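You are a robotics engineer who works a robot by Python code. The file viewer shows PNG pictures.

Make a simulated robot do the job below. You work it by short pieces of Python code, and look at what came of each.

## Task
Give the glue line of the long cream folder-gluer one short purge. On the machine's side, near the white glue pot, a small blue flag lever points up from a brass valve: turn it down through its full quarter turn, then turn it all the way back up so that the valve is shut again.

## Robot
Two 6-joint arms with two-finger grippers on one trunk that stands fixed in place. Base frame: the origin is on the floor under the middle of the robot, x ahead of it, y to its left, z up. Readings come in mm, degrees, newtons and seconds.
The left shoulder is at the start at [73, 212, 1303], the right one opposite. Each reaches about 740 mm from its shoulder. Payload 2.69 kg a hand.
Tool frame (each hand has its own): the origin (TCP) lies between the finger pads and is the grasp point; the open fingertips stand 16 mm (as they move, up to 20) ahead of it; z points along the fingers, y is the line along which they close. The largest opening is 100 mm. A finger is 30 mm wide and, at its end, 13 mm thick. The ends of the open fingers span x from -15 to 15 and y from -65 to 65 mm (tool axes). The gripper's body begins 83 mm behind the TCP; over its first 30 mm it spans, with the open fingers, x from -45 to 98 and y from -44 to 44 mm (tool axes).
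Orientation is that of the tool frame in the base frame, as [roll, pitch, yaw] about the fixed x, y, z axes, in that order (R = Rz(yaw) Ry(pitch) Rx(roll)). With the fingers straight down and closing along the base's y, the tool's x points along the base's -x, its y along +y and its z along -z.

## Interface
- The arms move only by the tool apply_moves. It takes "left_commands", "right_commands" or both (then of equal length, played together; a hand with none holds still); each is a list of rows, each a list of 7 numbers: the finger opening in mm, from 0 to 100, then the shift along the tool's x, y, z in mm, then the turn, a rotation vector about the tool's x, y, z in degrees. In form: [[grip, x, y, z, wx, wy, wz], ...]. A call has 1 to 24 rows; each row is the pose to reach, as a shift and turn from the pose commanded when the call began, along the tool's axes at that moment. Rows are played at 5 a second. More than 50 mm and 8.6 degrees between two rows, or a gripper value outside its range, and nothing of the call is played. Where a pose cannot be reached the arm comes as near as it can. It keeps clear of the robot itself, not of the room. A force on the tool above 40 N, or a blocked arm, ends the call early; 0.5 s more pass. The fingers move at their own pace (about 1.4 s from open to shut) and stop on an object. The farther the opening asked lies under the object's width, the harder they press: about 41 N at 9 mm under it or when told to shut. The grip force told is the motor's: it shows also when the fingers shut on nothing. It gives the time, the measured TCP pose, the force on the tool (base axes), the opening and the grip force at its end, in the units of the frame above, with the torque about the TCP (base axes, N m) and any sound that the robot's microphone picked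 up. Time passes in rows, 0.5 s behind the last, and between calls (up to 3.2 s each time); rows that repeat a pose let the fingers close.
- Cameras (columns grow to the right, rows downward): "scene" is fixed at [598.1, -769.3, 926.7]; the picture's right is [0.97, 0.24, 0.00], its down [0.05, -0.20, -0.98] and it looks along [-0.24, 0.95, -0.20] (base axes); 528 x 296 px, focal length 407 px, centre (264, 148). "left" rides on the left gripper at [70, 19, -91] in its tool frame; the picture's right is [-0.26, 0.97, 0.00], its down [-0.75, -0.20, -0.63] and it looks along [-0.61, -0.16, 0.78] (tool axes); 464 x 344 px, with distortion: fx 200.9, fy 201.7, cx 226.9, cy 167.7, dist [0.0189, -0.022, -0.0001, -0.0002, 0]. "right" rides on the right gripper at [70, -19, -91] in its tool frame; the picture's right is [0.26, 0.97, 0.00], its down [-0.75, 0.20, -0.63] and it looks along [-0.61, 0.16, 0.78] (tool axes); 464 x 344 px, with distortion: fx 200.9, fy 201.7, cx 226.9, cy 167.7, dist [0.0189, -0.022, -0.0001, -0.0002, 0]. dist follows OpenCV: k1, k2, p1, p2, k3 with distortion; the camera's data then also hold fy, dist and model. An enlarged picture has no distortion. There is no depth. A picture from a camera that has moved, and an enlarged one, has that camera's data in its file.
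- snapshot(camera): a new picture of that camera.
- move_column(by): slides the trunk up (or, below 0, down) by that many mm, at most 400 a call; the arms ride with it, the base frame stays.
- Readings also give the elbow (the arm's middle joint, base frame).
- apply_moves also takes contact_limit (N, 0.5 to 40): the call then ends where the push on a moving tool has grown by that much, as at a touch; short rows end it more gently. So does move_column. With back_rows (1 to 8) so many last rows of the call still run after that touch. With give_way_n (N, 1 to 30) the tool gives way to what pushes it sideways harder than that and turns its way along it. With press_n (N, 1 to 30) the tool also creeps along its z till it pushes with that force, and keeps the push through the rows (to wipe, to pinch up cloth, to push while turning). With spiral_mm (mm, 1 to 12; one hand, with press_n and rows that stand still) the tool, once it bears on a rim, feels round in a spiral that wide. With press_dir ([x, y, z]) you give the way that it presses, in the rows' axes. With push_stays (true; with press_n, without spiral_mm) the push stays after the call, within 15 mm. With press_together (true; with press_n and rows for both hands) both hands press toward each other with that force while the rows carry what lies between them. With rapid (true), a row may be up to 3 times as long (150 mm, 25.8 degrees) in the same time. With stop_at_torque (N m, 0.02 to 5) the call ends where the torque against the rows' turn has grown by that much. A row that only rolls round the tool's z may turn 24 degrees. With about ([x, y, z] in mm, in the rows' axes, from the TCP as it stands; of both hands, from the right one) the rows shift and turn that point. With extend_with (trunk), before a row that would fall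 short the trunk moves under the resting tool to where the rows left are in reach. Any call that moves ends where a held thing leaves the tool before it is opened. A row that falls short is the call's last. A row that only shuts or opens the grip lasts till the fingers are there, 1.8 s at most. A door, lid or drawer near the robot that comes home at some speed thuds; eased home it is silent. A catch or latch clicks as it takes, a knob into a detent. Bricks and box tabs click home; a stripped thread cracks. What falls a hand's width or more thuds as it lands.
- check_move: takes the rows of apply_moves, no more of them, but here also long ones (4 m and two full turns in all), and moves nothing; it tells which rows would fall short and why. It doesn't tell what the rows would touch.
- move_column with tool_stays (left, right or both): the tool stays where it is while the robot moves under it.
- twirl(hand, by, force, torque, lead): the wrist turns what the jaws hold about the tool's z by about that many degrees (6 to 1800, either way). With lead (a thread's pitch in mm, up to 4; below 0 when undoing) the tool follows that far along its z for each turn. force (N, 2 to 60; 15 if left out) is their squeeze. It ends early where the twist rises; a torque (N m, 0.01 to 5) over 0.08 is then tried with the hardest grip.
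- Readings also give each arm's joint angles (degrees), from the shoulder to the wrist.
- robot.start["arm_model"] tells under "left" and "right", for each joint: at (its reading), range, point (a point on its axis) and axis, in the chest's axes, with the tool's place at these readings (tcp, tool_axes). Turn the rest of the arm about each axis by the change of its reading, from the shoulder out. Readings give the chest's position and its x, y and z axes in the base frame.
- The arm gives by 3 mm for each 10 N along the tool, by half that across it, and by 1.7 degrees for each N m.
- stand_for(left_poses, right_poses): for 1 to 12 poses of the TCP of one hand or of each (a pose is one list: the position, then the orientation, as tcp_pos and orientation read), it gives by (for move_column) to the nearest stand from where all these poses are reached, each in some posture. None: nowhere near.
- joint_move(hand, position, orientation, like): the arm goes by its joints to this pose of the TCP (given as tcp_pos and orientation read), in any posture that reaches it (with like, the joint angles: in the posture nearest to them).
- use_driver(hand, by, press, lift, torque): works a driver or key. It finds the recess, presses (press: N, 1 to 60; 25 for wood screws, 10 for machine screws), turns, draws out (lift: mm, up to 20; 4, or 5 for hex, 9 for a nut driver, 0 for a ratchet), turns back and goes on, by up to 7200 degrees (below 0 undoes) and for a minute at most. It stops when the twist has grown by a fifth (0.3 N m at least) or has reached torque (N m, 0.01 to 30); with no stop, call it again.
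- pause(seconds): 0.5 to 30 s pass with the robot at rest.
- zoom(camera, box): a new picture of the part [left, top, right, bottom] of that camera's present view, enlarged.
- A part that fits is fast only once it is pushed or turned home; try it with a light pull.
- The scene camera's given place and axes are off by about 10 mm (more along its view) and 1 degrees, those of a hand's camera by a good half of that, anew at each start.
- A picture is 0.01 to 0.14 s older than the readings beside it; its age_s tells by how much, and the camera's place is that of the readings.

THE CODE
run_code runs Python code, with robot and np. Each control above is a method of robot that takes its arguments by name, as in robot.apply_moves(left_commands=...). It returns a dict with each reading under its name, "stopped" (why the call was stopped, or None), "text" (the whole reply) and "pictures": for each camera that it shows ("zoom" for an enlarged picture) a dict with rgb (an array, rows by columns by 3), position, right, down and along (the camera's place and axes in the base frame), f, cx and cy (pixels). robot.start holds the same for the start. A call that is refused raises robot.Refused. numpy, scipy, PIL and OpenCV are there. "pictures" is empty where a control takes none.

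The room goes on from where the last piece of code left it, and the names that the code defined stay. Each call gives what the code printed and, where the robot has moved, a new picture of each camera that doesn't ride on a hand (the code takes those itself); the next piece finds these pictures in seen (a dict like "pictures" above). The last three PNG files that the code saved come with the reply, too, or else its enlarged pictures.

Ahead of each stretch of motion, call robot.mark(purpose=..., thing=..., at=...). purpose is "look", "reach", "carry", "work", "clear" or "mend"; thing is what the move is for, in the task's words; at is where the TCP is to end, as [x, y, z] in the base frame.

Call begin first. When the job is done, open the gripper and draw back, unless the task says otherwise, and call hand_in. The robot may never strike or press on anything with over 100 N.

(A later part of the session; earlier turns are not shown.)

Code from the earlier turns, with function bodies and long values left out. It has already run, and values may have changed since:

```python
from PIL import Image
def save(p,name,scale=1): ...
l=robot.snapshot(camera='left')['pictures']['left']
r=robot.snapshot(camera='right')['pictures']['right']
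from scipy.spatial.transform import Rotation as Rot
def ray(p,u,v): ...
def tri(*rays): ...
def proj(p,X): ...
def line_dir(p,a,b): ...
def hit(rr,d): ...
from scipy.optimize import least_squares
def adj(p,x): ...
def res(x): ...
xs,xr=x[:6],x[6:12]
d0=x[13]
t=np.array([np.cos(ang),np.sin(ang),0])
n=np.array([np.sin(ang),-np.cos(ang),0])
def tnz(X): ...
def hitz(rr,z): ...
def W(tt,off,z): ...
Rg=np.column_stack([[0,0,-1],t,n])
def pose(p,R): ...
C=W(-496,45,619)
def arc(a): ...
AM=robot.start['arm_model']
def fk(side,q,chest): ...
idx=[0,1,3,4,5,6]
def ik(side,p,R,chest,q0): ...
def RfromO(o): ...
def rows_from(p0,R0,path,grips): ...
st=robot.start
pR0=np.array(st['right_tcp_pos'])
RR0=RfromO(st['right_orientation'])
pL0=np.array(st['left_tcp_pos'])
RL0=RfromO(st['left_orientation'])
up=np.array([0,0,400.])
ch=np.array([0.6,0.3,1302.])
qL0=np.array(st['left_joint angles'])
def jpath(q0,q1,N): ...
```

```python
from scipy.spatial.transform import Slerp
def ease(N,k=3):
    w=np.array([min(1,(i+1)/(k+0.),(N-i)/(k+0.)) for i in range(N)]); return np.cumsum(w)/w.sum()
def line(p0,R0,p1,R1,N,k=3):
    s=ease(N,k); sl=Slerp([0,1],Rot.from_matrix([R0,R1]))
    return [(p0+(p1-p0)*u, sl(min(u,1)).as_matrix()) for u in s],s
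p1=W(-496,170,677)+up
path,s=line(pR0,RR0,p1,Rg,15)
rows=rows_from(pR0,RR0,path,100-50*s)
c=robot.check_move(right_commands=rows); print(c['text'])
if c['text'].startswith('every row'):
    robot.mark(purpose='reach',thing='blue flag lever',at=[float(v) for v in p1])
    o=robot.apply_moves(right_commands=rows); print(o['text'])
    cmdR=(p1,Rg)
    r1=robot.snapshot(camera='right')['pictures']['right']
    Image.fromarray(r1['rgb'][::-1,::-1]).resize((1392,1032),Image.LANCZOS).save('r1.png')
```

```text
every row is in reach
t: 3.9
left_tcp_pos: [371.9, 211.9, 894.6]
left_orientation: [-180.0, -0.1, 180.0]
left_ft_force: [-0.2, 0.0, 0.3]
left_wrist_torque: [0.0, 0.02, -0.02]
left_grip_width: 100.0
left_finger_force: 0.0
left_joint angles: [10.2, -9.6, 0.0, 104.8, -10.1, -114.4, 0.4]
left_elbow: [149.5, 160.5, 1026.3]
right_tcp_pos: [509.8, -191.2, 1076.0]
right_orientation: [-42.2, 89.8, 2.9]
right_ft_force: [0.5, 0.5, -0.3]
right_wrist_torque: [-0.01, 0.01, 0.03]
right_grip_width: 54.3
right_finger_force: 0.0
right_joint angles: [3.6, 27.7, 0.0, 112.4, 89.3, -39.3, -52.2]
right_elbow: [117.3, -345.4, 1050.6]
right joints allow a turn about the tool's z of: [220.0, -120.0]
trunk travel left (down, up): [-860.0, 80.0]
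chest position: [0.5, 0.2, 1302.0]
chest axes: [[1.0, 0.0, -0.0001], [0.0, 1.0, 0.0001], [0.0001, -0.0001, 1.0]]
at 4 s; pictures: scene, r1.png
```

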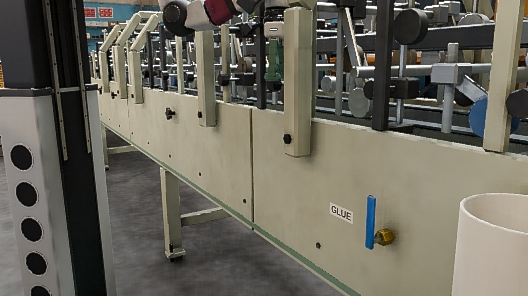

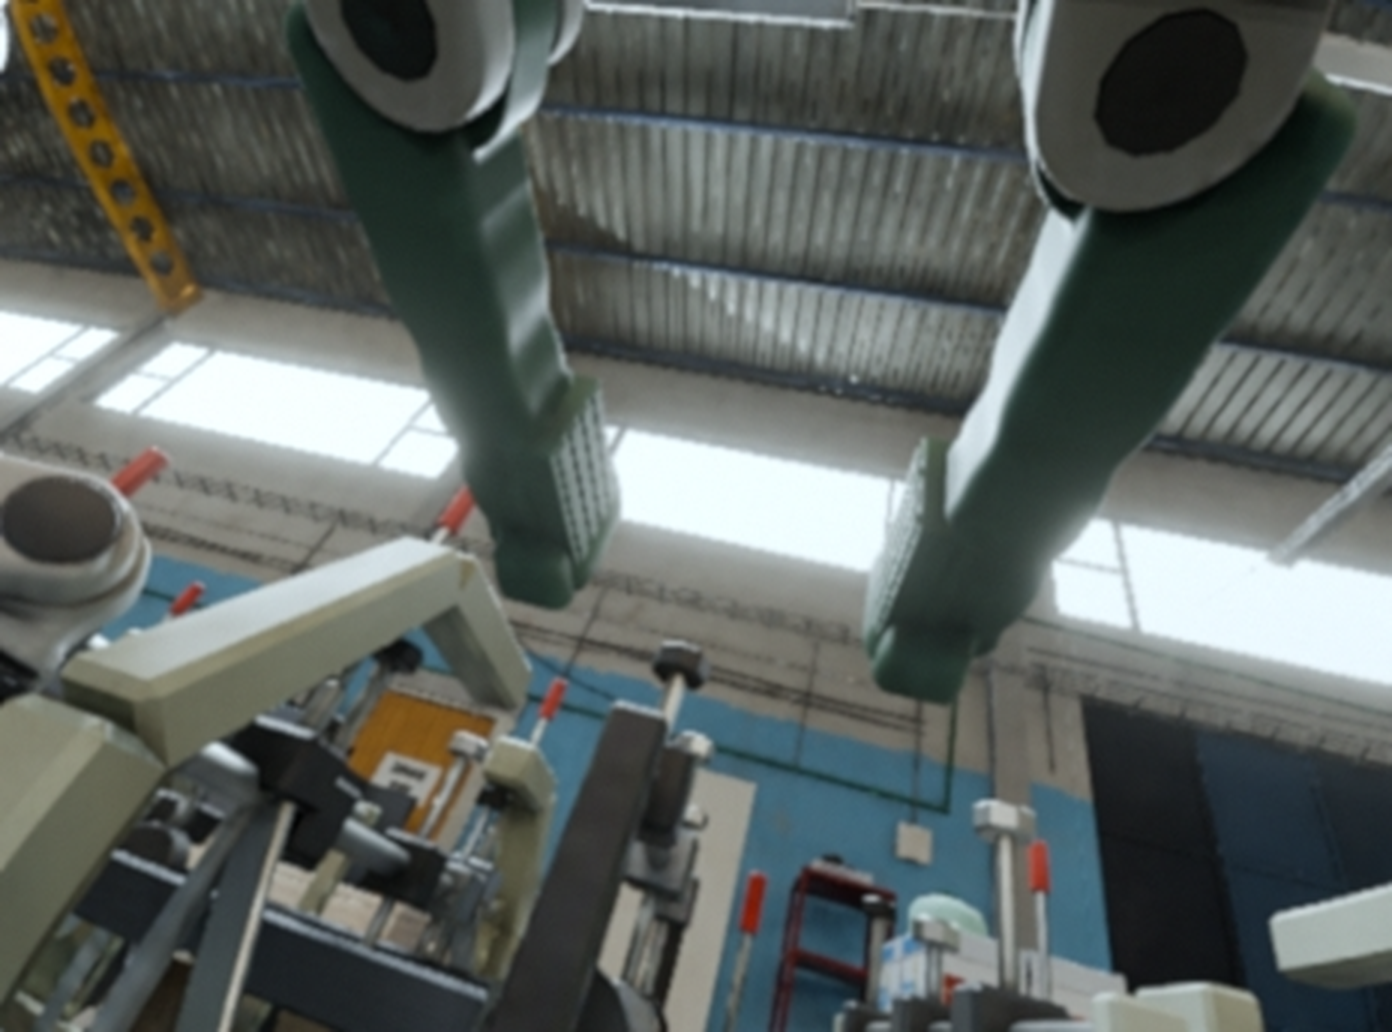

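```python
def unflip(U,V,s=3): return (464-U/s,344-V/s)
for nm,uv,off in [('black2 top L',(614,705),-12),('black2 top R',(662,718),-12),('post1 top',(105,735),45),('post1 arm top',(430,540),-100),('post1 arm top',(430,540),-150),('wrist cap',(60,518),30)]:
    X=hit(ray(r1,*unflip(*uv)),d0-off); print(nm,X.round(1),tnz(X))
a=robot.zoom(camera='right',box=[364,130,464,230])['pictures']['zoom']
Image.fromarray(a['rgb'][::-1,::-1]).resize((928,696),Image.LANCZOS).save('a.png')
z5=robot.zoom(camera='scene',box=[150,0,330,100])['pictures']['zoom'];save(z5,'z5.png',2)
p,R,pts=fk('left',qL0,ch)
for i in (3,4,5,6): print(i,pts[i].round(0),(proj(adj(z5,xs),pts[i])*2).round(0), (np.array([464,344])-proj(r1,pts[i]))*3)
```

```text
black2 top L [ 599.2  -23.5 1103. ] [-440.9  -12.  1103. ]
black2 top R [ 616.   -40.3 1103. ] [-464.7  -12.  1103. ]
post1 top [ 446.6   48.1 1022.7] [-282.3   45.  1022.7]
post1 arm top [ 516.2  183.5 1220.6] [-236.  -100.  1220.6]
post1 arm top [ 524.1  246.2 1250.7] [-197.2 -150.  1250.7]
wrist cap [ 361.7  154.  1105.5] [-147.4   30.  1105.5]
3 [ 146.  162. 1027.] [182. 113.] [2050.43602262  720.64772489]
4 [ 226.  156. 1034.] [360.  86.] [-44.26080182 475.96215086]
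5 [ 372.  212. 1100.] [749. -89.] [ 75.77919255 568.74361322]
6 [ 372.  212. 1045.] [750.  56.] [ -9.1718944  651.46136942]
at 4 s; pictures: a.png, z5.png
```

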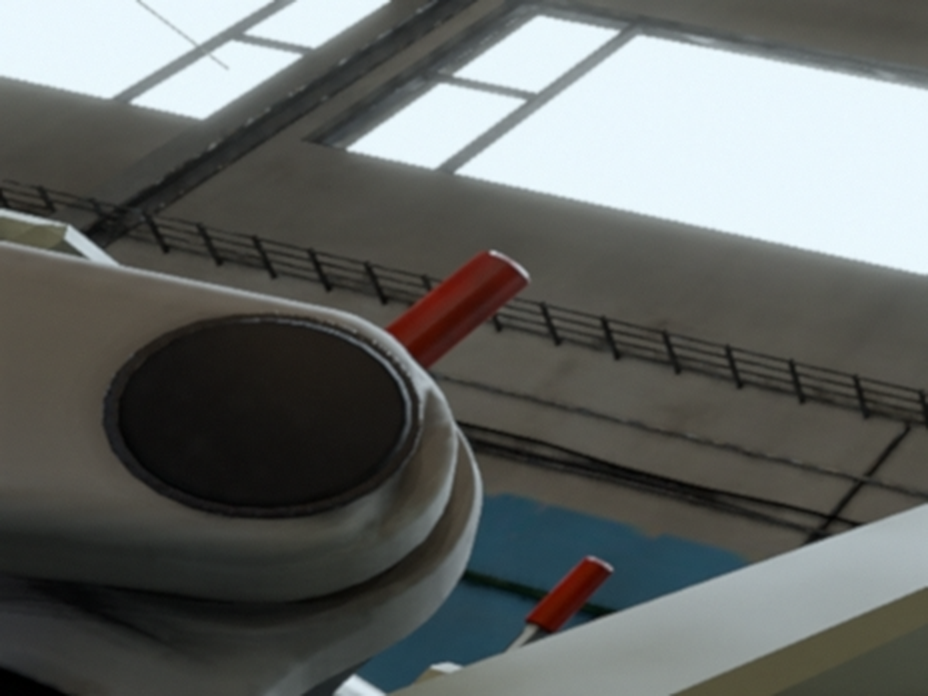

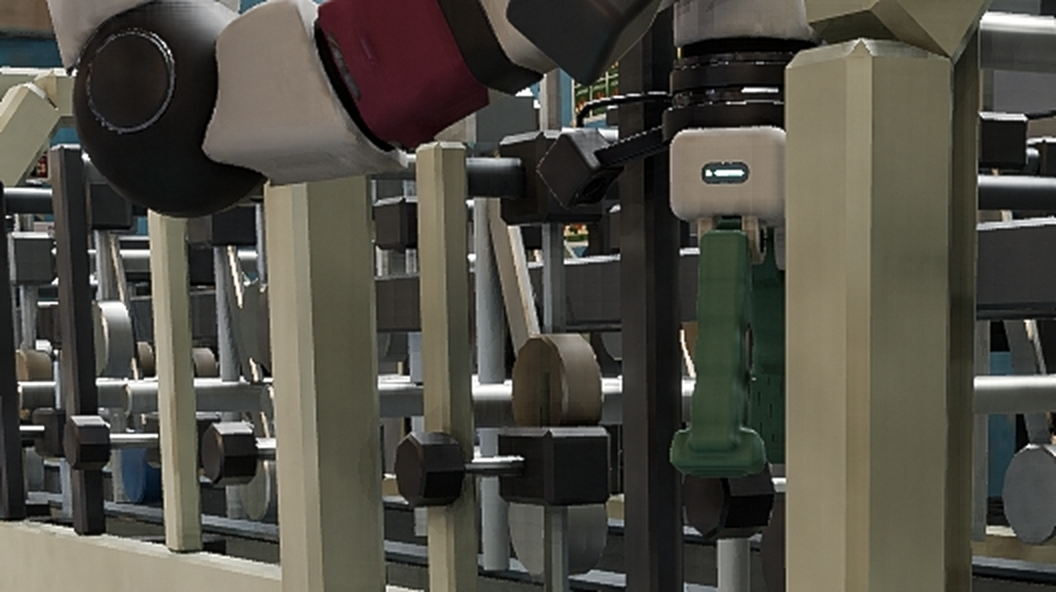

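```python
def frames(side,q):
    m=AM[side]; Rr=np.eye(3); pp=np.zeros(3); out=[]
    for i in range(7):
        a=np.array(m['axis'][i],float); p0=np.array(m['point'][i],float)
        if np.linalg.norm(a)>.1:
            Q=Rot.from_rotvec(a/np.linalg.norm(a)*np.radians(q[i]-m['at'][i])).as_matrix()
            pp=Rr@(p0-Q@p0)+pp; Rr=Rr@Q
        out.append((Rr.copy(),pp.copy()))
    return out
S=[(3,(146,162,1027),58,'elbow'),(3,(226,158,1034),50,'fore'),(4,(290,160,1063),48,'fore2'),(4,(335,165,1083),45,'fore3'),(4,(372,168,1100),42,'cap'),(5,(372,212,1100),42,'wrist'),(5,(372,212,1060),36,'wrist2'),(6,(372,212,1025),33,'flange'),(6,(372,230,992),36,'body+'),(6,(372,194,992),36,'body-'),(6,(302,231,992),24,'cam')]
for zz in (892,915,940,965):
    for sy in (-1,1): S.append((6,(372,212+sy*55,zz),16,'fing%+d_%d'%(sy,zz)))
B={'black':((-49,-24),(-40,-10),(805,1130)),'post1':((-283,-228),(0,50),(720,1040)),'post1arm':((-283,-228),(-100,25),(1020,1200)),'knob':((-143,-104),(-18,8),(843,882)),'panel':((-2000,2000),(-14,8),(400,806)),'post2':((222,283),(0,58),(720,1040)),'knob2':((95,185),(-30,35),(805,1000)),'inner':((-2000,2000),(-400,-85),(805,1300))}
def clear(q,dz=0):
    F=frames('left',q); best=(1e9,)
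    for li,c,rr,nm in S:
        X=F[li][0]@(np.array(c,float)-ch)+F[li][1]+ch-[0,0,dz]; u=np.array([X@t,d0-X@n,X[2]])
        for k,b in B.items():
            b=np.array(b,float); dd=np.linalg.norm(np.maximum(0,np.maximum(b[:,0]-u,u-b[:,1])))-rr
            if dd<best[0]: best=(round(dd,1),nm,k)
    return best
from scipy.interpolate import PchipInterpolator
def evalpath(wps,us,N=20,show=True):
    f=PchipInterpolator(us,np.array(wps,float)); qs=f(ease(N,2))
    if show:
        for q in qs:
            p,R,pts=fk('left',q,ch); print(q.round(0),p.round(0),'wr',pts[5].round(0),clear(q))
        print('descent',min(clear(qs[-1],dz) for dz in range(0,441,40)))
    return qs
print(clear(qL0))
wps=[qL0,[10.5,-9.6,0,107,8,-113,0],[6,-9.3,0,107,45,-106,0],[-8,-8.5,0,106,68,-95,0],[-24,-8,0,103,75,-85,0]]
qs=evalpath(wps,[0,.2,.5,.75,1],20)
pathL=[fk('left',q,ch)[:2] for q in qs]
rowsL=rows_from(pL0,RL0,pathL,100)
print(robot.check_move(left_commands=rowsL)['text'])
```

```text
(np.float64(2.8), 'fing-1_892', 'knob')
[  10.  -10.    0.  105.   -8. -114.    0.] [375. 205. 895.] wr [ 373.  212. 1100.] (np.float64(4.3), 'cam', 'black')
[  10.  -10.    0.  106.   -4. -114.    0.] [380. 191. 896.] wr [ 374.  212. 1100.] (np.float64(7.3), 'cam', 'black')
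[  10.  -10.    0.  107.    1. -114.    0.] [384. 175. 897.] wr [ 376.  212. 1098.] (np.float64(7.3), 'fing+1_892', 'knob')
[  10.  -10.    0.  107.    6. -113.    0.] [387. 157. 897.] wr [ 378.  211. 1095.] (np.float64(-2.7), 'fing+1_892', 'knob')
[  10.  -10.    0.  107.   12. -113.    0.] [388. 137. 898.] wr [ 380.  209. 1090.] (np.float64(-9.7), 'fing+1_892', 'knob')
[  10.  -10.    0.  107.   18. -112.    0.] [387. 116. 899.] wr [ 381.  207. 1082.] (np.float64(4.3), 'fing+1_915', 'knob')
[   9.  -10.    0.  107.   25. -110.    0.] [384.  93. 902.] wr [ 380.  205. 1074.] (np.float64(17.7), 'fing+1_915', 'knob')
[   8.   -9.    0.  107.   32. -109.    0.] [379.  72. 906.] wr [ 379.  203. 1064.] (np.float64(11.4), 'fing+1_892', 'post1')
[   7.   -9.    0.  107.   39. -108.    0.] [372.  52. 912.] wr [ 376.  200. 1054.] (np.float64(0.8), 'fing+1_892', 'post1')
[   6.   -9.    0.  107.   45. -106.    0.] [366.  36. 918.] wr [ 372.  198. 1044.] (np.float64(5.8), 'fing+1_915', 'post1')
[   4.   -9.    0.  107.   51. -104.    0.] [357.  23. 923.] wr [ 364.  196. 1032.] (np.float64(14.1), 'body+', 'post1')
[   1.   -9.    0.  107.   56. -102.    0.] [344.  13. 925.] wr [ 352.  196. 1015.] (np.float64(21.6), 'wrist', 'black')
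[ -2.  -9.   0. 107.  62. -99.   0.] [330.   6. 924.] wr [335. 197. 997.] (np.float64(14.6), 'wrist', 'black')
[ -6.  -9.   0. 106.  66. -97.   0.] [317.   2. 922.] wr [316. 198. 980.] (np.float64(11.4), 'wrist', 'black')
[ -9.  -8.   0. 106.  69. -94.   0.] [305.   1. 917.] wr [298. 200. 965.] (np.float64(14.3), 'wrist', 'black')
[-12.  -8.   0. 105.  71. -92.   0.] [293.   2. 910.] wr [278. 202. 951.] (np.float64(23.3), 'wrist', 'black')
[-15.  -8.   0. 105.  73. -90.   0.] [279.   3. 902.] wr [257. 204. 937.] (np.float64(36.9), 'wrist', 'black')
[-19.  -8.   0. 104.  74. -88.   0.] [265.   6. 892.] wr [234. 206. 924.] (np.float64(52.0), 'wrist', 'black')
[-22.  -8.   0. 103.  75. -86.   0.] [248.   9. 879.] wr [209. 208. 912.] (np.float64(67.9), 'cap', 'black')
[-24.  -8.   0. 103.  75. -85.   0.] [239.  11. 872.] wr [196. 209. 907.] (np.float64(71.4), 'wrist', 'knob2')
descent (np.float64(56.2), 'cap', 'panel')
every row is in reach
at 4 s; pictures: scene
```

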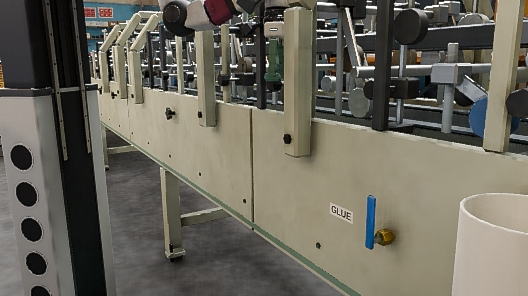

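```python
Sl=np.array([s_[0] for s_ in S]); Sc=np.array([s_[1] for s_ in S],float)-ch; Sr=np.array([s_[2] for s_ in S],float)
Bb=np.array(list(B.values()),float)
def clr_all(q,dz=0):
    F=frames('left',q); X=np.array([F[li][0]@c+F[li][1] for li,c in zip(Sl,Sc)])+ch-[0,0,dz]
    u=np.column_stack([X@t,d0-X@n,X[:,2]])
    e=np.maximum(Bb[None,:,:,0]-u[:,None,:],u[:,None,:]-Bb[None,:,:,1])
    return np.linalg.norm(np.maximum(e,0),axis=2)+np.minimum(e.max(2),0)-Sr[:,None]
us=[0,.15,.35,.55,.78,1]
def mk(v):
    w=np.zeros((6,7)); w[0]=qL0; w[1:,idx]=v.reshape(5,6); return w
uu=np.linspace(0,1,26)
def obj(v):
    w=mk(v); qs=PchipInterpolator(us,w)(uu); out=[]
    for u_,q in zip(uu[1:],qs[1:]):
        want=min(32,4+u_*220)
        out+=list(np.maximum(0,want-clr_all(q).min(0)))
    out+=[2*max(0,58-clr_all(qs[-1],dz).min()) for dz in (0,200,400)]
    out+=list((np.diff(qs,axis=0)*[1.5,1.5,0,1.2,.8,.8,.8]).ravel()*0.7)
    out+=list((np.diff(qs,2,axis=0)).ravel()*1.5)
    return np.array(out)
w0=np.array([[10.5,-9.6,0,110,0,-114,0],[10,-9.6,0,112,25,-112,0],[4,-9.3,0,112,55,-106,0],[-10,-8.5,0,108,72,-98,0],[-24,-8,0,103,75,-90,0]])[:,idx]
lo=np.tile([-24,-9.7,60,-30,-114.4,-60],5); hi=np.tile([25,10,135,110,-60,60],5)
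so=least_squares(obj,np.clip(w0.ravel(),lo+.01,hi-.01),bounds=(lo,hi),max_nfev=30,diff_step=1e-3)
wps=mk(so.x); print(wps.round(1))
qs=evalpath(wps,us,22)
pathL=[fk('left',q,ch)[:2] for q in qs]
rowsL=rows_from(pL0,RL0,pathL,100)
print(robot.check_move(left_commands=rowsL)['text'])
```

```text
[[  10.2   -9.6    0.   104.9  -10.1 -114.4    0.4]
 [  11.1   -9.7    0.   109.7   -5.  -114.4   12.5]
 [   9.4   -9.7    0.   114.9   20.3 -114.4  -13.5]
 [   4.4   -9.6    0.   101.2   45.9 -113.    -3.2]
 [  -1.2   -9.5    0.    98.4   68.9  -98.7   -4.8]
 [ -19.1   -8.9    0.    91.5   75.4  -90.8   -5.2]]
[  10.  -10.    0.  106.  -10. -114.    4.] [376. 211. 899.] wr [ 372.  212. 1104.] (np.float64(6.7), 'fing-1_892', 'knob')
[  11.  -10.    0.  107.   -9. -114.    9.] [382. 207. 906.] wr [ 372.  213. 1111.] (np.float64(13.2), 'cam', 'black')
[  11.  -10.    0.  109.   -7. -114.   12.] [387. 200. 912.] wr [ 371.  213. 1116.] (np.float64(17.1), 'fing+1_892', 'inner')
[  11.  -10.    0.  110.   -4. -114.   12.] [391. 192. 916.] wr [ 370.  214. 1119.] (np.float64(19.3), 'fing+1_965', 'inner')
[  11.  -10.    0.  112.    1. -114.    6.] [394. 177. 920.] wr [ 369.  215. 1119.] (np.float64(17.9), 'cam', 'black')
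[  10.  -10.    0.  113.    8. -114.   -3.] [395. 156. 923.] wr [ 368.  215. 1118.] (np.float64(12.9), 'fing-1_892', 'post1')
[  10.  -10.    0.  115.   15. -114.  -11.] [393. 133. 927.] wr [ 368.  214. 1114.] (np.float64(17.4), 'fing-1_892', 'post1')
[   9.  -10.    0.  115.   21. -114.  -13.] [388. 113. 929.] wr [ 369.  212. 1107.] (np.float64(20.0), 'wrist', 'black')
[   8.  -10.    0.  113.   27. -114.  -12.] [376.  93. 921.] wr [ 371.  209. 1090.] (np.float64(20.5), 'fing+1_892', 'post1')
[   7.  -10.    0.  108.   34. -114.   -8.] [356.  73. 905.] wr [ 373.  204. 1062.] (np.float64(20.5), 'fing+1_892', 'post1')
[   6.  -10.    0.  104.   40. -114.   -5.] [335.  54. 892.] wr [ 370.  198. 1033.] (np.float64(25.3), 'fing+1_965', 'knob')
[   4.  -10.    0.  101.   46. -113.   -3.] [318.  38. 888.] wr [ 366.  194. 1012.] (np.float64(31.1), 'wrist', 'black')
[   3.  -10.    0.  100.   51. -111.   -3.] [312.  23. 893.] wr [ 361.  191. 1001.] (np.float64(31.2), 'wrist', 'black')
[   2.  -10.    0.  100.   57. -108.   -4.] [312.   7. 902.] wr [356. 187. 991.] (np.float64(32.1), 'wrist', 'black')
[   1.  -10.    0.   99.   62. -105.   -4.] [315.  -6. 912.] wr [351. 183. 983.] (np.float64(33.1), 'wrist', 'black')
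[   0.  -10.    0.   99.   66. -101.   -5.] [317. -16. 920.] wr [344. 180. 974.] (np.float64(33.1), 'wrist', 'black')
[ -1. -10.   0.  98.  69. -98.  -5.] [315. -20. 920.] wr [334. 179. 963.] (np.float64(31.6), 'wrist', 'black')
[ -4.  -9.   0.  97.  71. -96.  -5.] [306. -22. 913.] wr [318. 180. 948.] (np.float64(29.5), 'wrist', 'black')
[ -7.  -9.   0.  96.  73. -94.  -5.] [289. -21. 901.] wr [295. 182. 928.] (np.float64(29.9), 'wrist', 'knob')
[-12.  -9.   0.  94.  75. -93.  -5.] [266. -19. 884.] wr [264. 185. 906.] (np.float64(45.3), 'wrist', 'black')
[-17.  -9.   0.  92.  75. -91.  -5.] [235. -15. 864.] wr [226. 189. 885.] (np.float64(64.3), 'cap', 'black')
[-19.  -9.   0.  91.  75. -91.  -5.] [217. -13. 854.] wr [205. 190. 876.] (np.float64(75.9), 'cap', 'black')
descent (np.float64(57.9), 'cap', 'panel')
every row is in reach
at 4 s; pictures: scene
```

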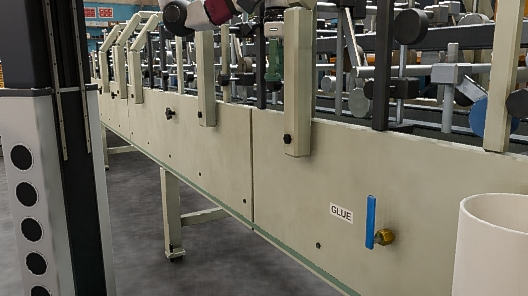

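```python
a=robot.zoom(camera='left',box=[110,90,250,195])['pictures']['zoom']; save(a,'a.png',2)
lA=a
for uv in [(300,265),(315,262),(352,283),(285,295)]:
    print(uv,tnz(hitz(ray(l,uv[0]/2,uv[1]/2),726)))
for uv in [(890,378),(905,358),(928,352),(928,425)]:
    print('r',uv,tnz(hitz(ray(adj(r,xr),uv[0]/2,uv[1]/2),726)))
for uv,off in [((788,300),40),((852,300),45),((870,300),45),((950,300),0),((978,300),-12)]:
    print('s',uv,tnz(hit(ray(adj(z5,xs),uv[0]/2,uv[1]/2),d0-off)))
```

```text
(300, 265) [-231.2   42.   726. ]
(315, 262) [-223.4   33.4  726. ]
(352, 283) [-226.7    4.1  726. ]
(285, 295) [-262.3   44.4  726. ]
r (890, 378) [-275.1   21.9  726. ]
r (905, 358) [-265.2   44.4  726. ]
r (928, 352) [-246.6   41.6  726. ]
r (928, 425) [-229.4  -83.5  726. ]
s (788, 300) [-228.7   40.   945.6]
s (852, 300) [-275.5   45.   944. ]
s (870, 300) [-286.1   45.   943.7]
s (950, 300) [-271.3    0.   944.2]
s (978, 300) [-271.8  -12.   944.2]
at 4 s; pictures: a.png
```

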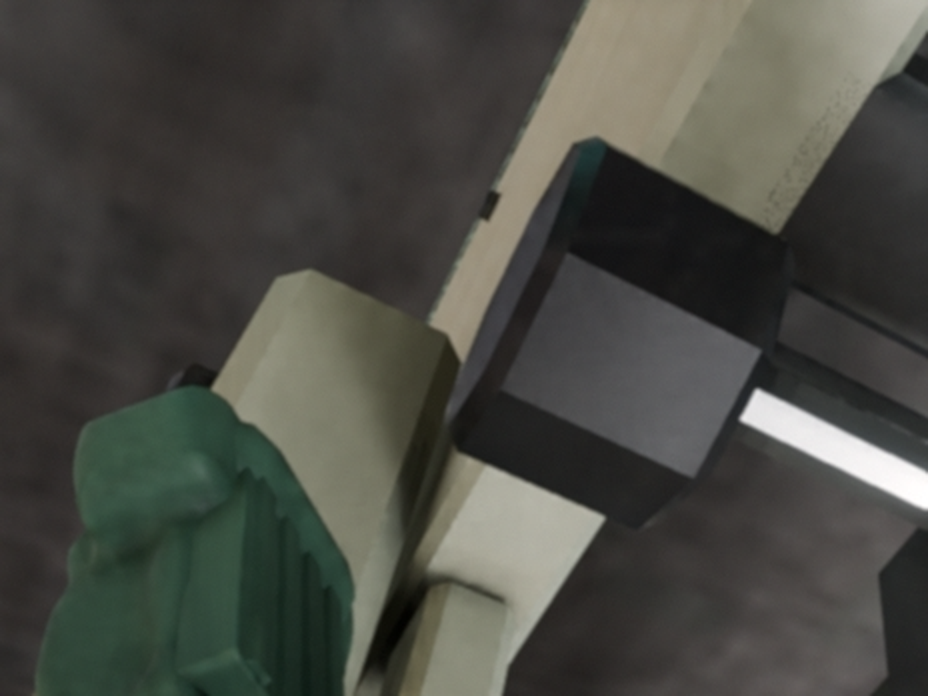

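```python
for uv in [(430,592),(445,583),(505,603),(512,640)]:
    print(uv,tnz(hitz(ray(lA,uv[0]/2,uv[1]/2),805)))
for uv in [(487,0),(372,235)]:
    print('edge',uv,tnz(hitz(ray(l,uv[0]/2,uv[1]/2),805)))
for zz in (865,880):
  for uv in [(568,253),(760,350),(697,477),(500,392)]:
    print('knobtop',zz,tnz(hitz(ray(lA,uv[0]/2,uv[1]/2),zz)))
b=robot.zoom(camera='left',box=[120,160,330,318])['pictures']['zoom']; save(b,'b.png',2)
for uv,off in [((685,500),0),((772,500),-15),((725,538),0),((725,472),0)]:
    print('s knob',uv,tnz(hit(ray(adj(z5,xs),uv[0]/2,uv[1]/2),d0-off)))
```

```text
(430, 592) [-224.  -10.  805.]
(445, 583) [-220.6  -11.5  805. ]
(505, 603) [-219.8  -22.8  805. ]
(512, 640) [-227.9  -27.6  805. ]
edge (487, 0) [-43.4   8.7 805. ]
edge (372, 235) [-143.2    9.5  805. ]
knobtop 865 [-116.4    3.7  865. ]
knobtop 865 [-116.7  -18.4  865. ]
knobtop 865 [-134.8  -20.5  865. ]
knobtop 865 [-135.2    3.2  865. ]
knobtop 880 [-108.3    5.5  880. ]
knobtop 880 [-108.5  -13.9  880. ]
knobtop 880 [-124.4  -15.7  880. ]
knobtop 880 [-124.7    5.   880. ]
s knob (685, 500) [-89.2   0.  867.8]
s knob (772, 500) [-133.3  -15.   868.9]
s knob (725, 538) [-120.7    0.   853.5]
s knob (725, 472) [-121.2    0.   880.4]
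at 4 s; pictures: b.png
```

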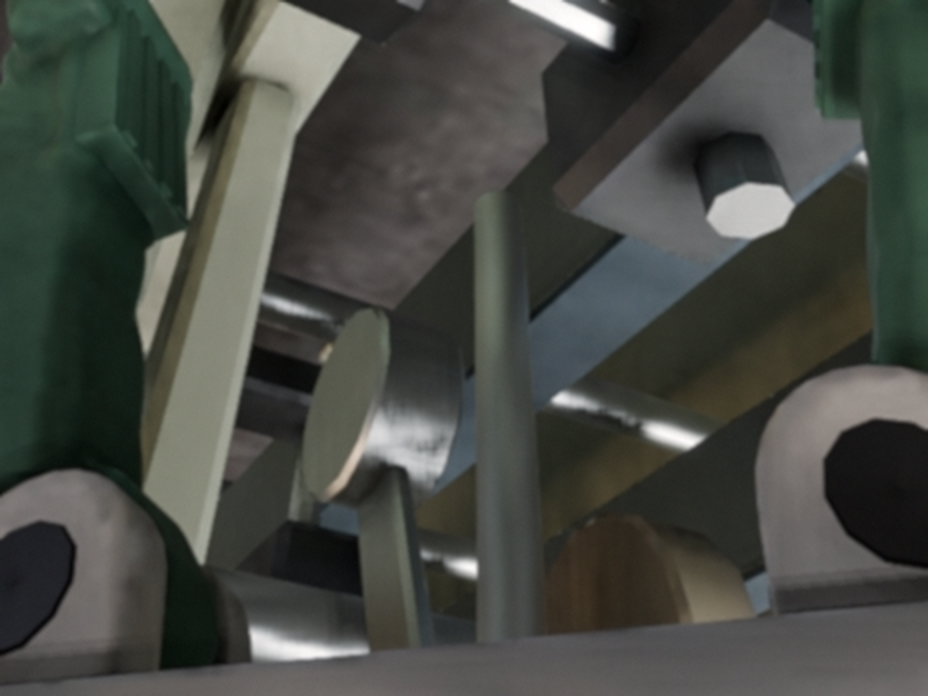

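```python
def hitt(rr,tt):
    o,v=rr; return o+v*(tt-o@t)/(v@t)
print('stud top',tnz(hitt(ray(l,578/2,413/2),-118)),'stud base',tnz(hitt(ray(l,570/2,392/2),-118)))
print('rod', tnz(hitz(ray(l,467/2,410/2),800)))
B['post1']=((-280,-222),(0,47),(720,1040)); B['post1arm']=((-280,-222),(-100,25),(1020,1200))
B['thin']=((-247,-218),(-30,-8),(805,1050)); B['knob']=((-138,-100),(-18,8),(843,884))
B['stud']=((-135,-95),(-95,-55),(805,905)); B['inner']=((-2000,2000),(-400,-95),(805,1300))
Bb=np.array(list(B.values()),float)
def obj(v):
    w=mk(v); qs=PchipInterpolator(us,w)(uu); out=[]
    for u_,q in zip(uu[1:],qs[1:]):
        want=min(30,3+u_*160)
        out+=list(1.5*np.maximum(0,want-clr_all(q).min(0)))
    out+=[2*max(0,58-clr_all(qs[-1],dz).min()) for dz in (0,200,400)]
    out+=list((np.diff(qs,axis=0)*[1.5,1.5,0,1.2,.8,.8,1.6]).ravel()*0.7)
    out+=list((np.diff(qs,2,axis=0)*[1,1,1,1,1,1,2]).ravel()*2)
    return np.array(out)
best=None
for j7 in (0,-25,25):
    w0=np.array([[10.5,-9.6,0,110,-3,-114,j7*.2],[9,-9.6,0,113,20,-114,j7*.7],[4,-9.6,0,103,46,-112,j7],[-1,-9.5,0,98,69,-99,j7],[-19,-9,0,92,75,-91,j7]])[:,idx]
    so=least_squares(obj,np.clip(w0.ravel(),lo+.01,hi-.01),bounds=(lo,hi),max_nfev=25,diff_step=1e-3); print(j7,so.cost)
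    if best is None or so.cost<best.cost: best=so
wps=mk(best.x); print(wps.round(1))
qs=evalpath(wps,us,24)
pathL=[fk('left',q,ch)[:2] for q in qs]
rowsL=rows_from(pL0,RL0,pathL,100)
print(robot.check_move(left_commands=rowsL)['text'])
```

```text
stud top [-118.   -66.8  900.2] stud base [-118.   -66.1  891.5]
rod [-233.4  -98.2  800. ]
0 3483.450646051902
-25 3471.798687740631
25 7380.040680816361
[[  10.2   -9.6    0.   104.9  -10.1 -114.4    0.4]
 [  11.    -9.7    0.   118.8    8.9 -114.4   -8.8]
 [   2.8   -9.6    0.    94.2   51.5 -114.4  -20.8]
 [   3.6   -9.     0.    96.4   67.4 -113.9  -24.8]
 [  -6.2   -9.7    0.    97.3   72.5 -112.6  -22.9]
 [ -18.2   -9.7    0.    90.9   76.  -111.3  -20.5]]
[  10.  -10.    0.  109.   -8. -114.   -1.] [383. 207. 909.] wr [ 369.  215. 1114.] (np.float64(-8.9), 'fing+1_892', 'stud')
[  11.  -10.    0.  114.   -3. -114.   -4.] [397. 192. 932.] wr [ 362.  218. 1132.] (np.float64(-0.8), 'cam', 'black')
[  11.  -10.    0.  118.    3. -114.   -6.] [405. 174. 945.] wr [ 359.  219. 1140.] (np.float64(2.4), 'cam', 'black')
[  11.  -10.    0.  119.    9. -114.   -9.] [407. 152. 950.] wr [ 361.  218. 1139.] (np.float64(2.0), 'fing-1_892', 'post1')
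[  10.  -10.    0.  116.   18. -114.  -12.] [394. 123. 933.] wr [ 368.  214. 1115.] (np.float64(18.7), 'wrist', 'black')
[   8.  -10.    0.  109.   29. -114.  -15.] [361.  89. 901.] wr [ 373.  206. 1069.] (np.float64(19.9), 'fing+1_892', 'post1')
[   5.  -10.    0.  101.   39. -114.  -18.] [318.  56. 876.] wr [ 367.  198. 1016.] (np.float64(27.7), 'fing+1_965', 'knob')
[   3.  -10.    0.   95.   48. -114.  -20.] [287.  32. 868.] wr [357. 190. 979.] (np.float64(29.9), 'wrist', 'black')
[   3.  -10.    0.   94.   54. -114.  -21.] [280.  18. 878.] wr [355. 185. 971.] (np.float64(33.1), 'wrist', 'black')
[   3.   -9.    0.   95.   58. -114.  -23.] [281.   9. 890.] wr [356. 182. 971.] (np.float64(36.5), 'wrist', 'black')
[   3.   -9.    0.   95.   62. -114.  -24.] [283.   2. 902.] wr [358. 179. 974.] (np.float64(39.4), 'body+', 'post1')
[   3.   -9.    0.   96.   65. -114.  -24.] [285.  -3. 913.] wr [360. 177. 976.] (np.float64(37.1), 'body+', 'post1')
[   4.   -9.    0.   96.   67. -114.  -25.] [286.  -6. 920.] wr [361. 176. 978.] (np.float64(36.0), 'body+', 'post1')
[   3.   -9.    0.   97.   69. -114.  -25.] [285.  -8. 924.] wr [359. 175. 977.] (np.float64(38.3), 'body+', 'post1')
[   2.   -9.    0.   97.   70. -113.  -24.] [277. -10. 924.] wr [351. 175. 971.] (np.float64(40.0), 'wrist', 'black')
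[  -0.   -9.    0.   97.   71. -113.  -24.] [267. -11. 921.] wr [339. 177. 963.] (np.float64(35.4), 'wrist', 'black')
[  -3.  -10.    0.   97.   71. -113.  -24.] [255. -11. 917.] wr [325. 178. 953.] (np.float64(31.7), 'wrist', 'black')
[  -5.  -10.    0.   97.   72. -113.  -23.] [242. -11. 913.] wr [311. 180. 943.] (np.float64(29.8), 'wrist', 'knob')
[  -7.  -10.    0.   97.   73. -112.  -23.] [231. -11. 909.] wr [298. 181. 934.] (np.float64(29.9), 'wrist', 'knob')
[ -10.  -10.    0.   97.   74. -112.  -22.] [217. -11. 904.] wr [282. 183. 923.] (np.float64(33.9), 'wrist', 'knob')
[ -12.  -10.    0.   95.   74. -112.  -22.] [201. -11. 898.] wr [265. 183. 910.] (np.float64(43.6), 'wrist', 'knob')
[ -14.  -10.    0.   94.   75. -112.  -21.] [184. -12. 891.] wr [245. 184. 897.] (np.float64(56.1), 'cap', 'black')
[ -17.  -10.    0.   92.   76. -111.  -21.] [164. -13. 884.] wr [223. 184. 883.] (np.float64(68.9), 'cap', 'black')
[ -18.  -10.    0.   91.   76. -111.  -20.] [154. -13. 881.] wr [211. 184. 876.] (np.float64(75.9), 'cap', 'black')
descent (np.float64(57.9), 'cap', 'panel')
every row is in reach
at 4 s; pictures: scene
```

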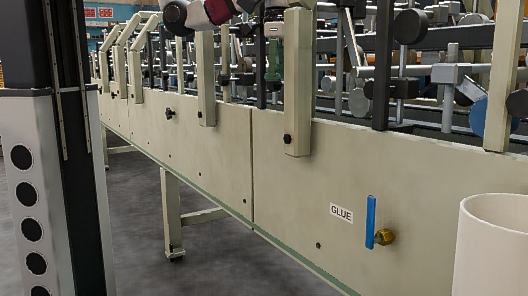

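```python
for uv in [(555,197),(568,210),(770,18),(708,262),(545,75),(545,150)]:
    print('block',uv,tnz(hitz(ray(b,uv[0]/2,uv[1]/2),889)))
c_=robot.zoom(camera='left',box=[220,90,360,195])['pictures']['zoom']; save(c_,'c.png',2)
Cc=[]
for xx in (-15,15):
    for yy in (50,65): 
        X=pL0+RL0@np.array([xx,yy,16]); print('tip corner',tnz(X),(proj(c_,X)*2).round(0))
for dz in (15,30):
    print(dz,robot.check_move(left_commands=rows_from(pL0,RL0,[(pL0+[0,0,dz],RL0)],100))['text'][:230])
```

```text
block (555, 197) [-141.2  -49.8  889. ]
block (568, 210) [-142.8  -53.4  889. ]
block (770, 18) [-95.6 -54.9 889. ]
block (708, 262) [-142.2  -82.5  889. ]
block (545, 75) [-119.7  -33.9  889. ]
block (545, 150) [-132.7  -42.4  889. ]
tip corner [-88.9 -64.3 878.6] [587. 415.]
tip corner [-78.3 -75.  878.6] [750. 381.]
tip corner [-67.6 -43.2 878.6] [583. 126.]
tip corner [-57.  -53.8 878.6] [774.  81.]
15 left hand would fall short: row 1 (row 1: joint 5 at its end (1 is at the shoulder); short by 11.0 mm and 0.0 degrees; another posture of the arm reaches the last pose; with extend_with the robot looks for a place from which the r
30 left hand would fall short: row 1 (row 1: joint 5 at its end (1 is at the shoulder); short by 26.0 mm and 0.0 degrees; the last pose is in reach with the trunk moved by 50.0 mm; with extend_with the robot looks for a place from wh
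at 4 s; pictures: scene, c.png
```

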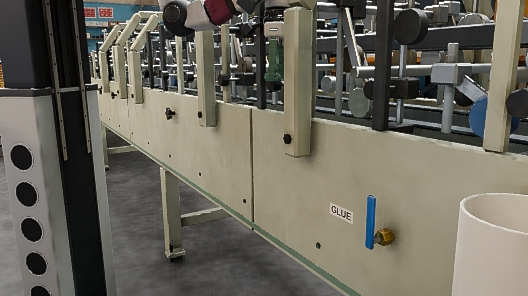

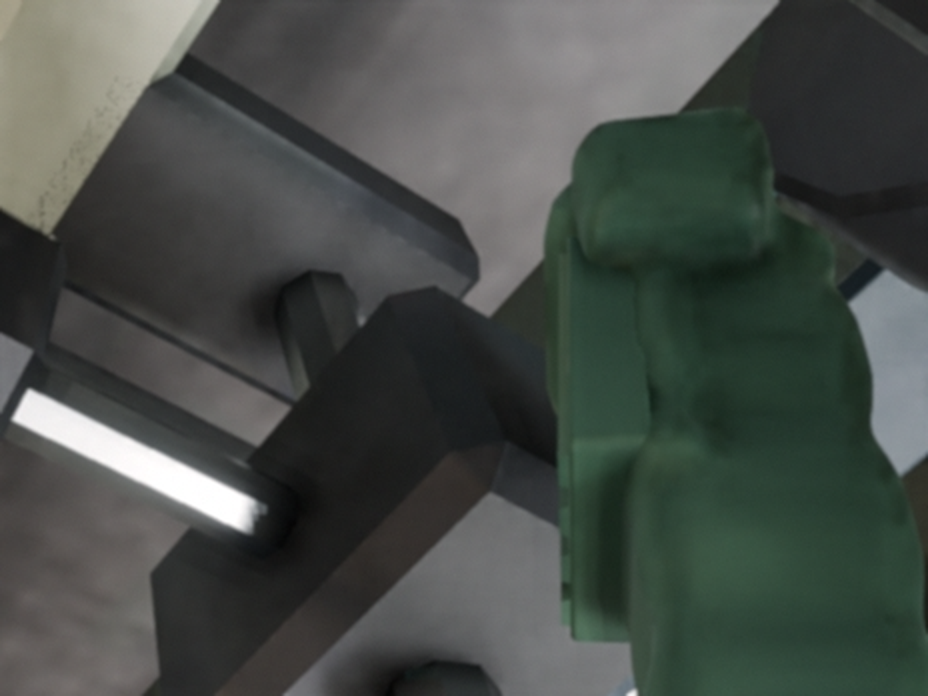

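```python
LIFT=45
B['stud']=((-126,-110),(-75,-58),(805,902)); B['block']=((-144,-93),(-99,-48),(840,890)); B['inner']=((-2000,2000),(-400,-100),(805,1300))
Bb=np.array(list(B.values()),float)
S=[s_ if s_[3]!='cam' else (6,(296,233,994),21,'cam') for s_ in S]
Sc=np.array([s_[1] for s_ in S],float)-ch; Sr=np.array([s_[2] for s_ in S],float)
us=[0,.25,.5,.75,1]
def mk(v):
    w=np.zeros((5,7)); w[0]=qL0; w[1:,idx]=v.reshape(4,6); return w
uu=np.linspace(0,1,31)
def obj(v):
    w=mk(v); qs=PchipInterpolator(us,w)(uu); out=[]
    for u_,q in zip(uu[1:],qs[1:]):
        want=min(32,8+u_*120)
        out+=list(np.maximum(0,want-clr_all(q,-LIFT).min(0)))
    out+=[2*max(0,58-clr_all(qs[-1],dz).min()) for dz in (0,200,400)]
    out+=list((np.diff(qs,axis=0)*[1.5,1.5,0,1.2,.8,.8,1.6]).ravel()*1.2)
    out+=list((np.diff(qs,2,axis=0)*[1,1,1,1,1,1,2]).ravel()*5)
    return np.array(out)
lo=np.tile([-22,-9.6,60,-30,-114.2,-60],4); hi=np.tile([25,10,135,110,-60,60],4)
w0=np.array([[9,-9.5,0,104,15,-114,-3],[5,-9.5,0,100,45,-112,-6],[0,-9.5,0,97,69,-105,-8],[-19,-9,0,92,75,-100,-8]])[:,idx]
so=least_squares(obj,np.clip(w0.ravel(),lo+.01,hi-.01),bounds=(lo,hi),max_nfev=30,diff_step=1e-3)
wps=mk(so.x); print(wps.round(1))
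qs=PchipInterpolator(us,wps)(ease(22,3))
for q in qs:
    p,R,pts=fk('left',q,ch); print(q.round(0),p.round(0),clear(q,-LIFT))
print('descent',min(clear(qs[-1],dz) for dz in range(-40,481,40)))
pathL=[fk('left',q,ch)[:2] for q in qs]
pL0m,RL0m,_=fk('left',qL0,ch)
rowsL=rows_from(pL0m,RL0m,pathL,100)
print(robot.check_move(left_commands=rowsL)['text'])
```

```text
[[  10.2   -9.6    0.   104.9  -10.1 -114.4    0.4]
 [   8.3   -9.5    0.   108.7   23.8 -114.2   -9.6]
 [   5.5   -9.3    0.    95.8   36.4 -113.4  -15.8]
 [   1.7   -9.6    0.    86.1   54.1 -108.2  -17.8]
 [ -12.9   -9.5    0.    78.5   67.1 -103.3  -18.4]]
[  10.  -10.    0.  106.   -7. -114.   -0.] [374. 203. 895.] (np.float64(9.6), 'cam', 'black')
[  10.  -10.    0.  107.   -1. -114.   -2.] [377. 185. 895.] (np.float64(10.9), 'cam', 'black')
[  10.  -10.    0.  108.    6. -114.   -4.] [378. 159. 896.] (np.float64(15.5), 'cam', 'black')
[   9.  -10.    0.  108.   13. -114.   -6.] [376. 136. 897.] (np.float64(21.7), 'fing+1_892', 'knob')
[   9.  -10.    0.  109.   19. -114.   -8.] [373. 118. 899.] (np.float64(25.2), 'wrist', 'black')
[   8.  -10.    0.  109.   24. -114.  -10.] [369. 104. 901.] (np.float64(26.2), 'wrist', 'black')
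[   8.   -9.    0.  108.   27. -114.  -11.] [362.  94. 897.] (np.float64(25.9), 'body-', 'post1')
[   7.   -9.    0.  105.   29. -114.  -13.] [352.  86. 888.] (np.float64(26.7), 'body-', 'post1')
[   7.   -9.    0.  102.   32. -114.  -14.] [339.  79. 876.] (np.float64(29.7), 'body-', 'post1')
[   6.   -9.    0.   99.   34. -114.  -15.] [325.  71. 864.] (np.float64(31.4), 'wrist', 'black')
[   6.   -9.    0.   96.   36. -113.  -16.] [312.  63. 856.] (np.float64(31.1), 'wrist', 'black')
[   5.   -9.    0.   94.   40. -113.  -16.] [302.  52. 852.] (np.float64(30.9), 'wrist', 'black')
[   4.   -9.    0.   92.   43. -112.  -17.] [293.  40. 850.] (np.float64(31.2), 'wrist', 'black')
[   4.  -10.    0.   90.   47. -111.  -17.] [285.  28. 849.] (np.float64(31.7), 'wrist', 'black')
[   3.  -10.    0.   88.   51. -109.  -18.] [277.  16. 849.] (np.float64(31.8), 'wrist', 'black')
[   2.  -10.    0.   86.   54. -108.  -18.] [268.   7. 848.] (np.float64(31.6), 'wrist', 'black')
[   0.  -10.    0.   84.   57. -107.  -18.] [254.   0. 846.] (np.float64(31.0), 'wrist', 'black')
[  -2.  -10.    0.   83.   60. -106.  -18.] [236.  -5. 841.] (np.float64(32.8), 'wrist', 'black')
[  -5.  -10.    0.   81.   62. -105.  -18.] [214. -10. 836.] (np.float64(38.4), 'wrist', 'knob')
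[  -9.  -10.    0.   80.   65. -104.  -18.] [190. -14. 831.] (np.float64(57.2), 'wrist', 'knob')
[ -12.  -10.    0.   79.   66. -104.  -18.] [172. -16. 828.] (np.float64(69.2), 'cap', 'black')
[ -13.   -9.    0.   78.   67. -103.  -18.] [163. -17. 826.] (np.float64(75.7), 'cap', 'black')
descent (np.float64(57.7), 'cap', 'panel')
every row is in reach
at 4 s; pictures: scene
```

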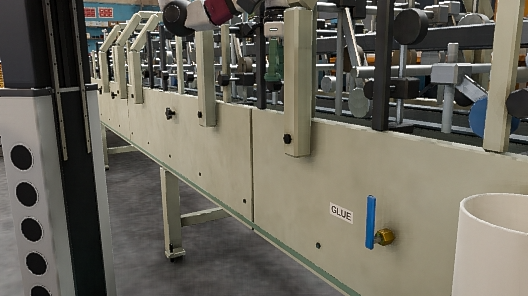

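```python
def lowest(q):
    F=frames('left',q); X=np.array([F[li][0]@c+F[li][1] for li,c in zip(Sl,Sc)])+ch
    return (X[:,2]-Sr).min()
def obj2(v):
    return np.r_[obj(v),2*max(0,835-lowest(mk(v)[-1]))]
so=least_squares(obj2,np.clip(so.x,lo+.01,hi-.01),bounds=(lo,hi),max_nfev=30,diff_step=1e-3)
wps=mk(so.x); print(wps.round(1))
qs=PchipInterpolator(us,wps)(ease(22,3))
cl=[clear(q,-LIFT) for q in qs]; print([float(c[0]) for c in cl], lowest(qs[-1]), fk('left',qs[-1],ch)[0])
desc=min(clear(qs[-1],dz) for dz in range(-40,481,40)); print('descent',desc)
pathL=[fk('left',q,ch)[:2] for q in qs]
rowsL=rows_from(pL0m,RL0m,pathL,100)
c=robot.check_move(left_commands=rowsL); print(c['text'])
if c['text'].startswith('every row') and min(c_[0] for c_ in cl[3:])>18 and desc[0]>50:
    robot.mark(purpose='clear',thing='left hand out of the folder-gluer before the trunk sinks',at=[float(v) for v in pathL[-1][0]+[0,0,LIFT]])
    o=robot.move_column(by=LIFT); print(o['text'])
    if o['stopped'] is None:
        c=robot.check_move(left_commands=rowsL); print(c['text'])
        if c['text'].startswith('every row'):
            o=robot.apply_moves(left_commands=rowsL); print(o['text'])
    l2=robot.snapshot(camera='left')['pictures']['left']; save(l2,'l2.png',2)
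```

```text
[[  10.2   -9.6    0.   104.9  -10.1 -114.4    0.4]
 [   8.2   -9.2    0.   108.7   25.1 -114.2   -8.7]
 [   5.8   -8.5    0.    96.9   40.3 -114.2  -13. ]
 [  -0.7   -9.6    0.    93.4   64.6 -112.2  -13.7]
 [ -18.6   -9.6    0.    92.4   87.1 -109.   -13. ]]
[9.6, 10.9, 15.4, 21.0, 24.7, 25.8, 25.4, 26.0, 28.8, 31.4, 30.8, 30.4, 30.5, 31.0, 31.7, 32.0, 32.4, 36.2, 45.2, 57.4, 69.3, 75.6] 834.6699523208931 [174.69654626 -22.92948543 916.85190498]
descent (np.float64(57.6), 'cap', 'panel')
every row is in reach
t: 5.1
left_tcp_pos: [371.6, 210.7, 939.6]
left_orientation: [-180.0, -0.1, 180.0]
left_ft_force: [0.0, 0.2, 0.5]
left_wrist_torque: [0.01, -0.02, 0.0]
left_grip_width: 100.0
left_finger_force: 0.1
left_joint angles: [10.3, -9.6, 0.0, 105.0, -10.2, -114.6, 0.4]
left_elbow: [147.0, 161.0, 1069.4]
right_tcp_pos: [509.3, -191.8, 1119.0]
right_orientation: [-33.4, 89.8, 11.7]
right_ft_force: [-0.3, -0.3, 0.2]
right_wrist_torque: [0.02, 0.03, -0.03]
right_grip_width: 49.5
right_finger_force: 0.0
right_joint angles: [3.6, 27.8, 0.0, 112.5, 89.3, -39.3, -52.0]
right_elbow: [117.5, -346.2, 1094.5]
trunk travel left (down, up): [-905.0, 35.0]
chest position: [0.4, -0.9, 1345.8]
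chest axes: [[1.0, 0.0, -0.0005], [0.0, 1.0, 0.0001], [0.0005, -0.0001, 1.0]]
every row is in reach
Traceback (most recent call last):
  File "code19", line 21, in <module>
    o=robot.apply_moves(left_commands=rowsL); print(o['text'])
Refused: row 3 steps farther than a row can; nothing moved
at 5 s; pictures: scene
```

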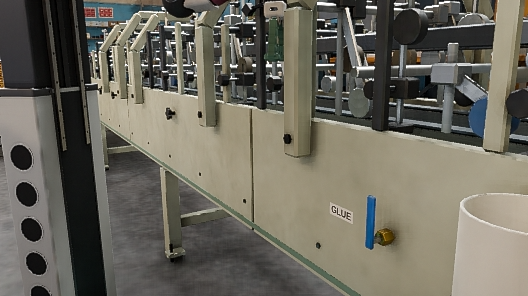

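```python
f=PchipInterpolator(us,wps); ug=np.linspace(0,1,401); PP=[fk('left',q,ch)[:2] for q in f(ug)]
ds=[max(np.linalg.norm(PP[i+1][0]-PP[i][0])/30,np.degrees(Rot.from_matrix(PP[i][1].T@PP[i+1][1]).magnitude())/8.6) for i in range(400)]
cs=np.r_[0,np.cumsum(ds)]; print(cs[-1])
qs=f(np.interp(ease(22,3)*cs[-1],cs,ug))
pathL=[fk('left',q,ch)[:2] for q in qs]
rowsL=rows_from(pL0m,RL0m,pathL,100)
def steps(rows):
    a=np.array([[0]*7]+rows,float); R=Rot.from_rotvec(np.radians(a[:,4:]))
    return np.linalg.norm(np.diff(a[:,1:4],axis=0),axis=1).max(), np.degrees((R[:-1].inv()*R[1:]).magnitude()).max()
print(steps(rowsL))
c=robot.check_move(left_commands=rowsL); print(c['text'])
if c['text'].startswith('every row'):
    o=robot.apply_moves(left_commands=rowsL); print(o['text'])
    l2=robot.snapshot(camera='left')['pictures']['left']; save(l2,'l2.png',2)
```

```text
13.921039140316743
(np.float64(20.87644907530503), np.float64(5.9861187988978255))
every row is in reach
t: 9.9
left_tcp_pos: [173.0, -23.1, 962.5]
left_orientation: [-79.9, 0.1, 168.9]
left_ft_force: [0.6, -0.8, 0.1]
left_wrist_torque: [-0.02, -0.02, -0.02]
left_grip_width: 100.0
left_finger_force: 0.1
left_joint angles: [-18.8, -9.6, 0.0, 93.0, 87.0, -109.0, -12.6]
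left_elbow: [10.3, 164.6, 1069.5]
right_tcp_pos: [509.4, -191.3, 1121.4]
right_orientation: [-40.4, 89.7, 4.7]
right_ft_force: [0.0, 0.1, -0.1]
right_wrist_torque: [-0.01, 0.03, -0.03]
right_grip_width: 49.5
right_finger_force: 0.2
right_joint angles: [3.6, 27.8, 0.0, 112.5, 89.3, -39.3, -52.0]
right_elbow: [117.5, -346.2, 1094.5]
left joints allow a turn about the tool's z of: [160.0, -180.0]
trunk travel left (down, up): [-905.0, 35.0]
chest position: [-0.1, -0.8, 1345.8]
chest axes: [[1.0, 0.0, -0.0001], [0.0, 1.0, 0.0001], [0.0001, -0.0001, 1.0]]
at 10 s; pictures: scene, l2.png
```

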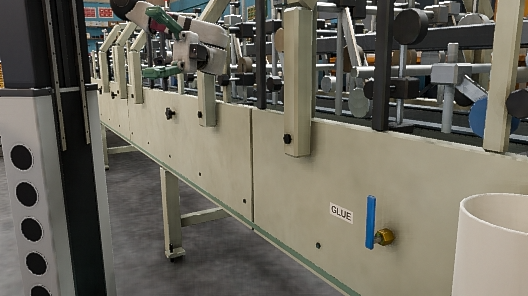

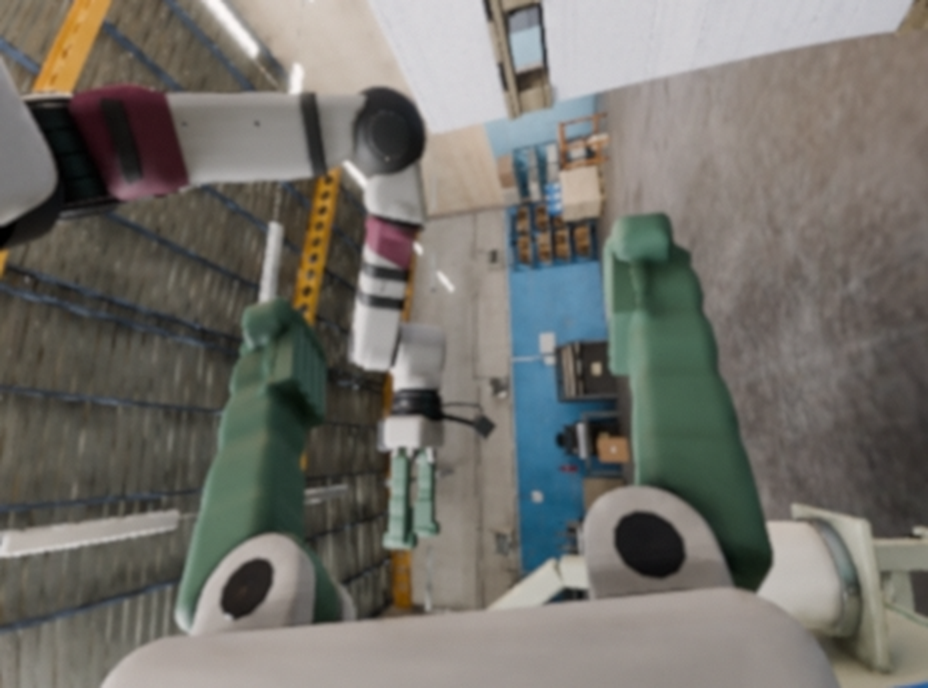

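```python
robot.mark(purpose='reach',thing='blue flag lever',at=[509.5,-191.3,722.0])
o=robot.move_column(by=-400); print(o['text'])
r2=robot.snapshot(camera='right')['pictures']['right']
Image.fromarray(r2['rgb'][::-1,::-1]).resize((1392,1032),Image.LANCZOS).save('r2.png')
print(proj(r2,C),proj(r2,C+[0,0,83]))
```

```text
t: 15.3
left_tcp_pos: [174.1, -23.8, 560.9]
left_orientation: [-80.0, 0.1, 168.8]
left_ft_force: [0.4, -0.1, 0.3]
left_wrist_torque: [0.03, -0.02, 0.03]
left_grip_width: 100.0
left_finger_force: 0.0
left_joint angles: [-18.5, -9.5, 0.0, 92.1, 86.9, -108.9, -13.2]
left_elbow: [6.4, 162.9, 669.7]
right_tcp_pos: [510.9, -189.9, 721.8]
right_orientation: [-44.9, 89.8, 0.1]
right_ft_force: [-0.9, 0.1, -0.4]
right_wrist_torque: [-0.01, -0.01, 0.01]
right_grip_width: 49.5
right_finger_force: 0.0
right_joint angles: [3.7, 27.6, 0.0, 111.9, 89.7, -39.4, -52.8]
right_elbow: [114.8, -345.2, 693.6]
trunk travel left (down, up): [-505.0, 435.0]
chest position: [0.2, -0.6, 949.5]
chest axes: [[1.0, 0.0, -0.0001], [0.0, 1.0, 0.0001], [0.0001, -0.0001, 1.0]]
[262.52851835 -40.78475267] [232.11242391  72.8767531 ]
at 15 s; pictures: scene, r2.png
```

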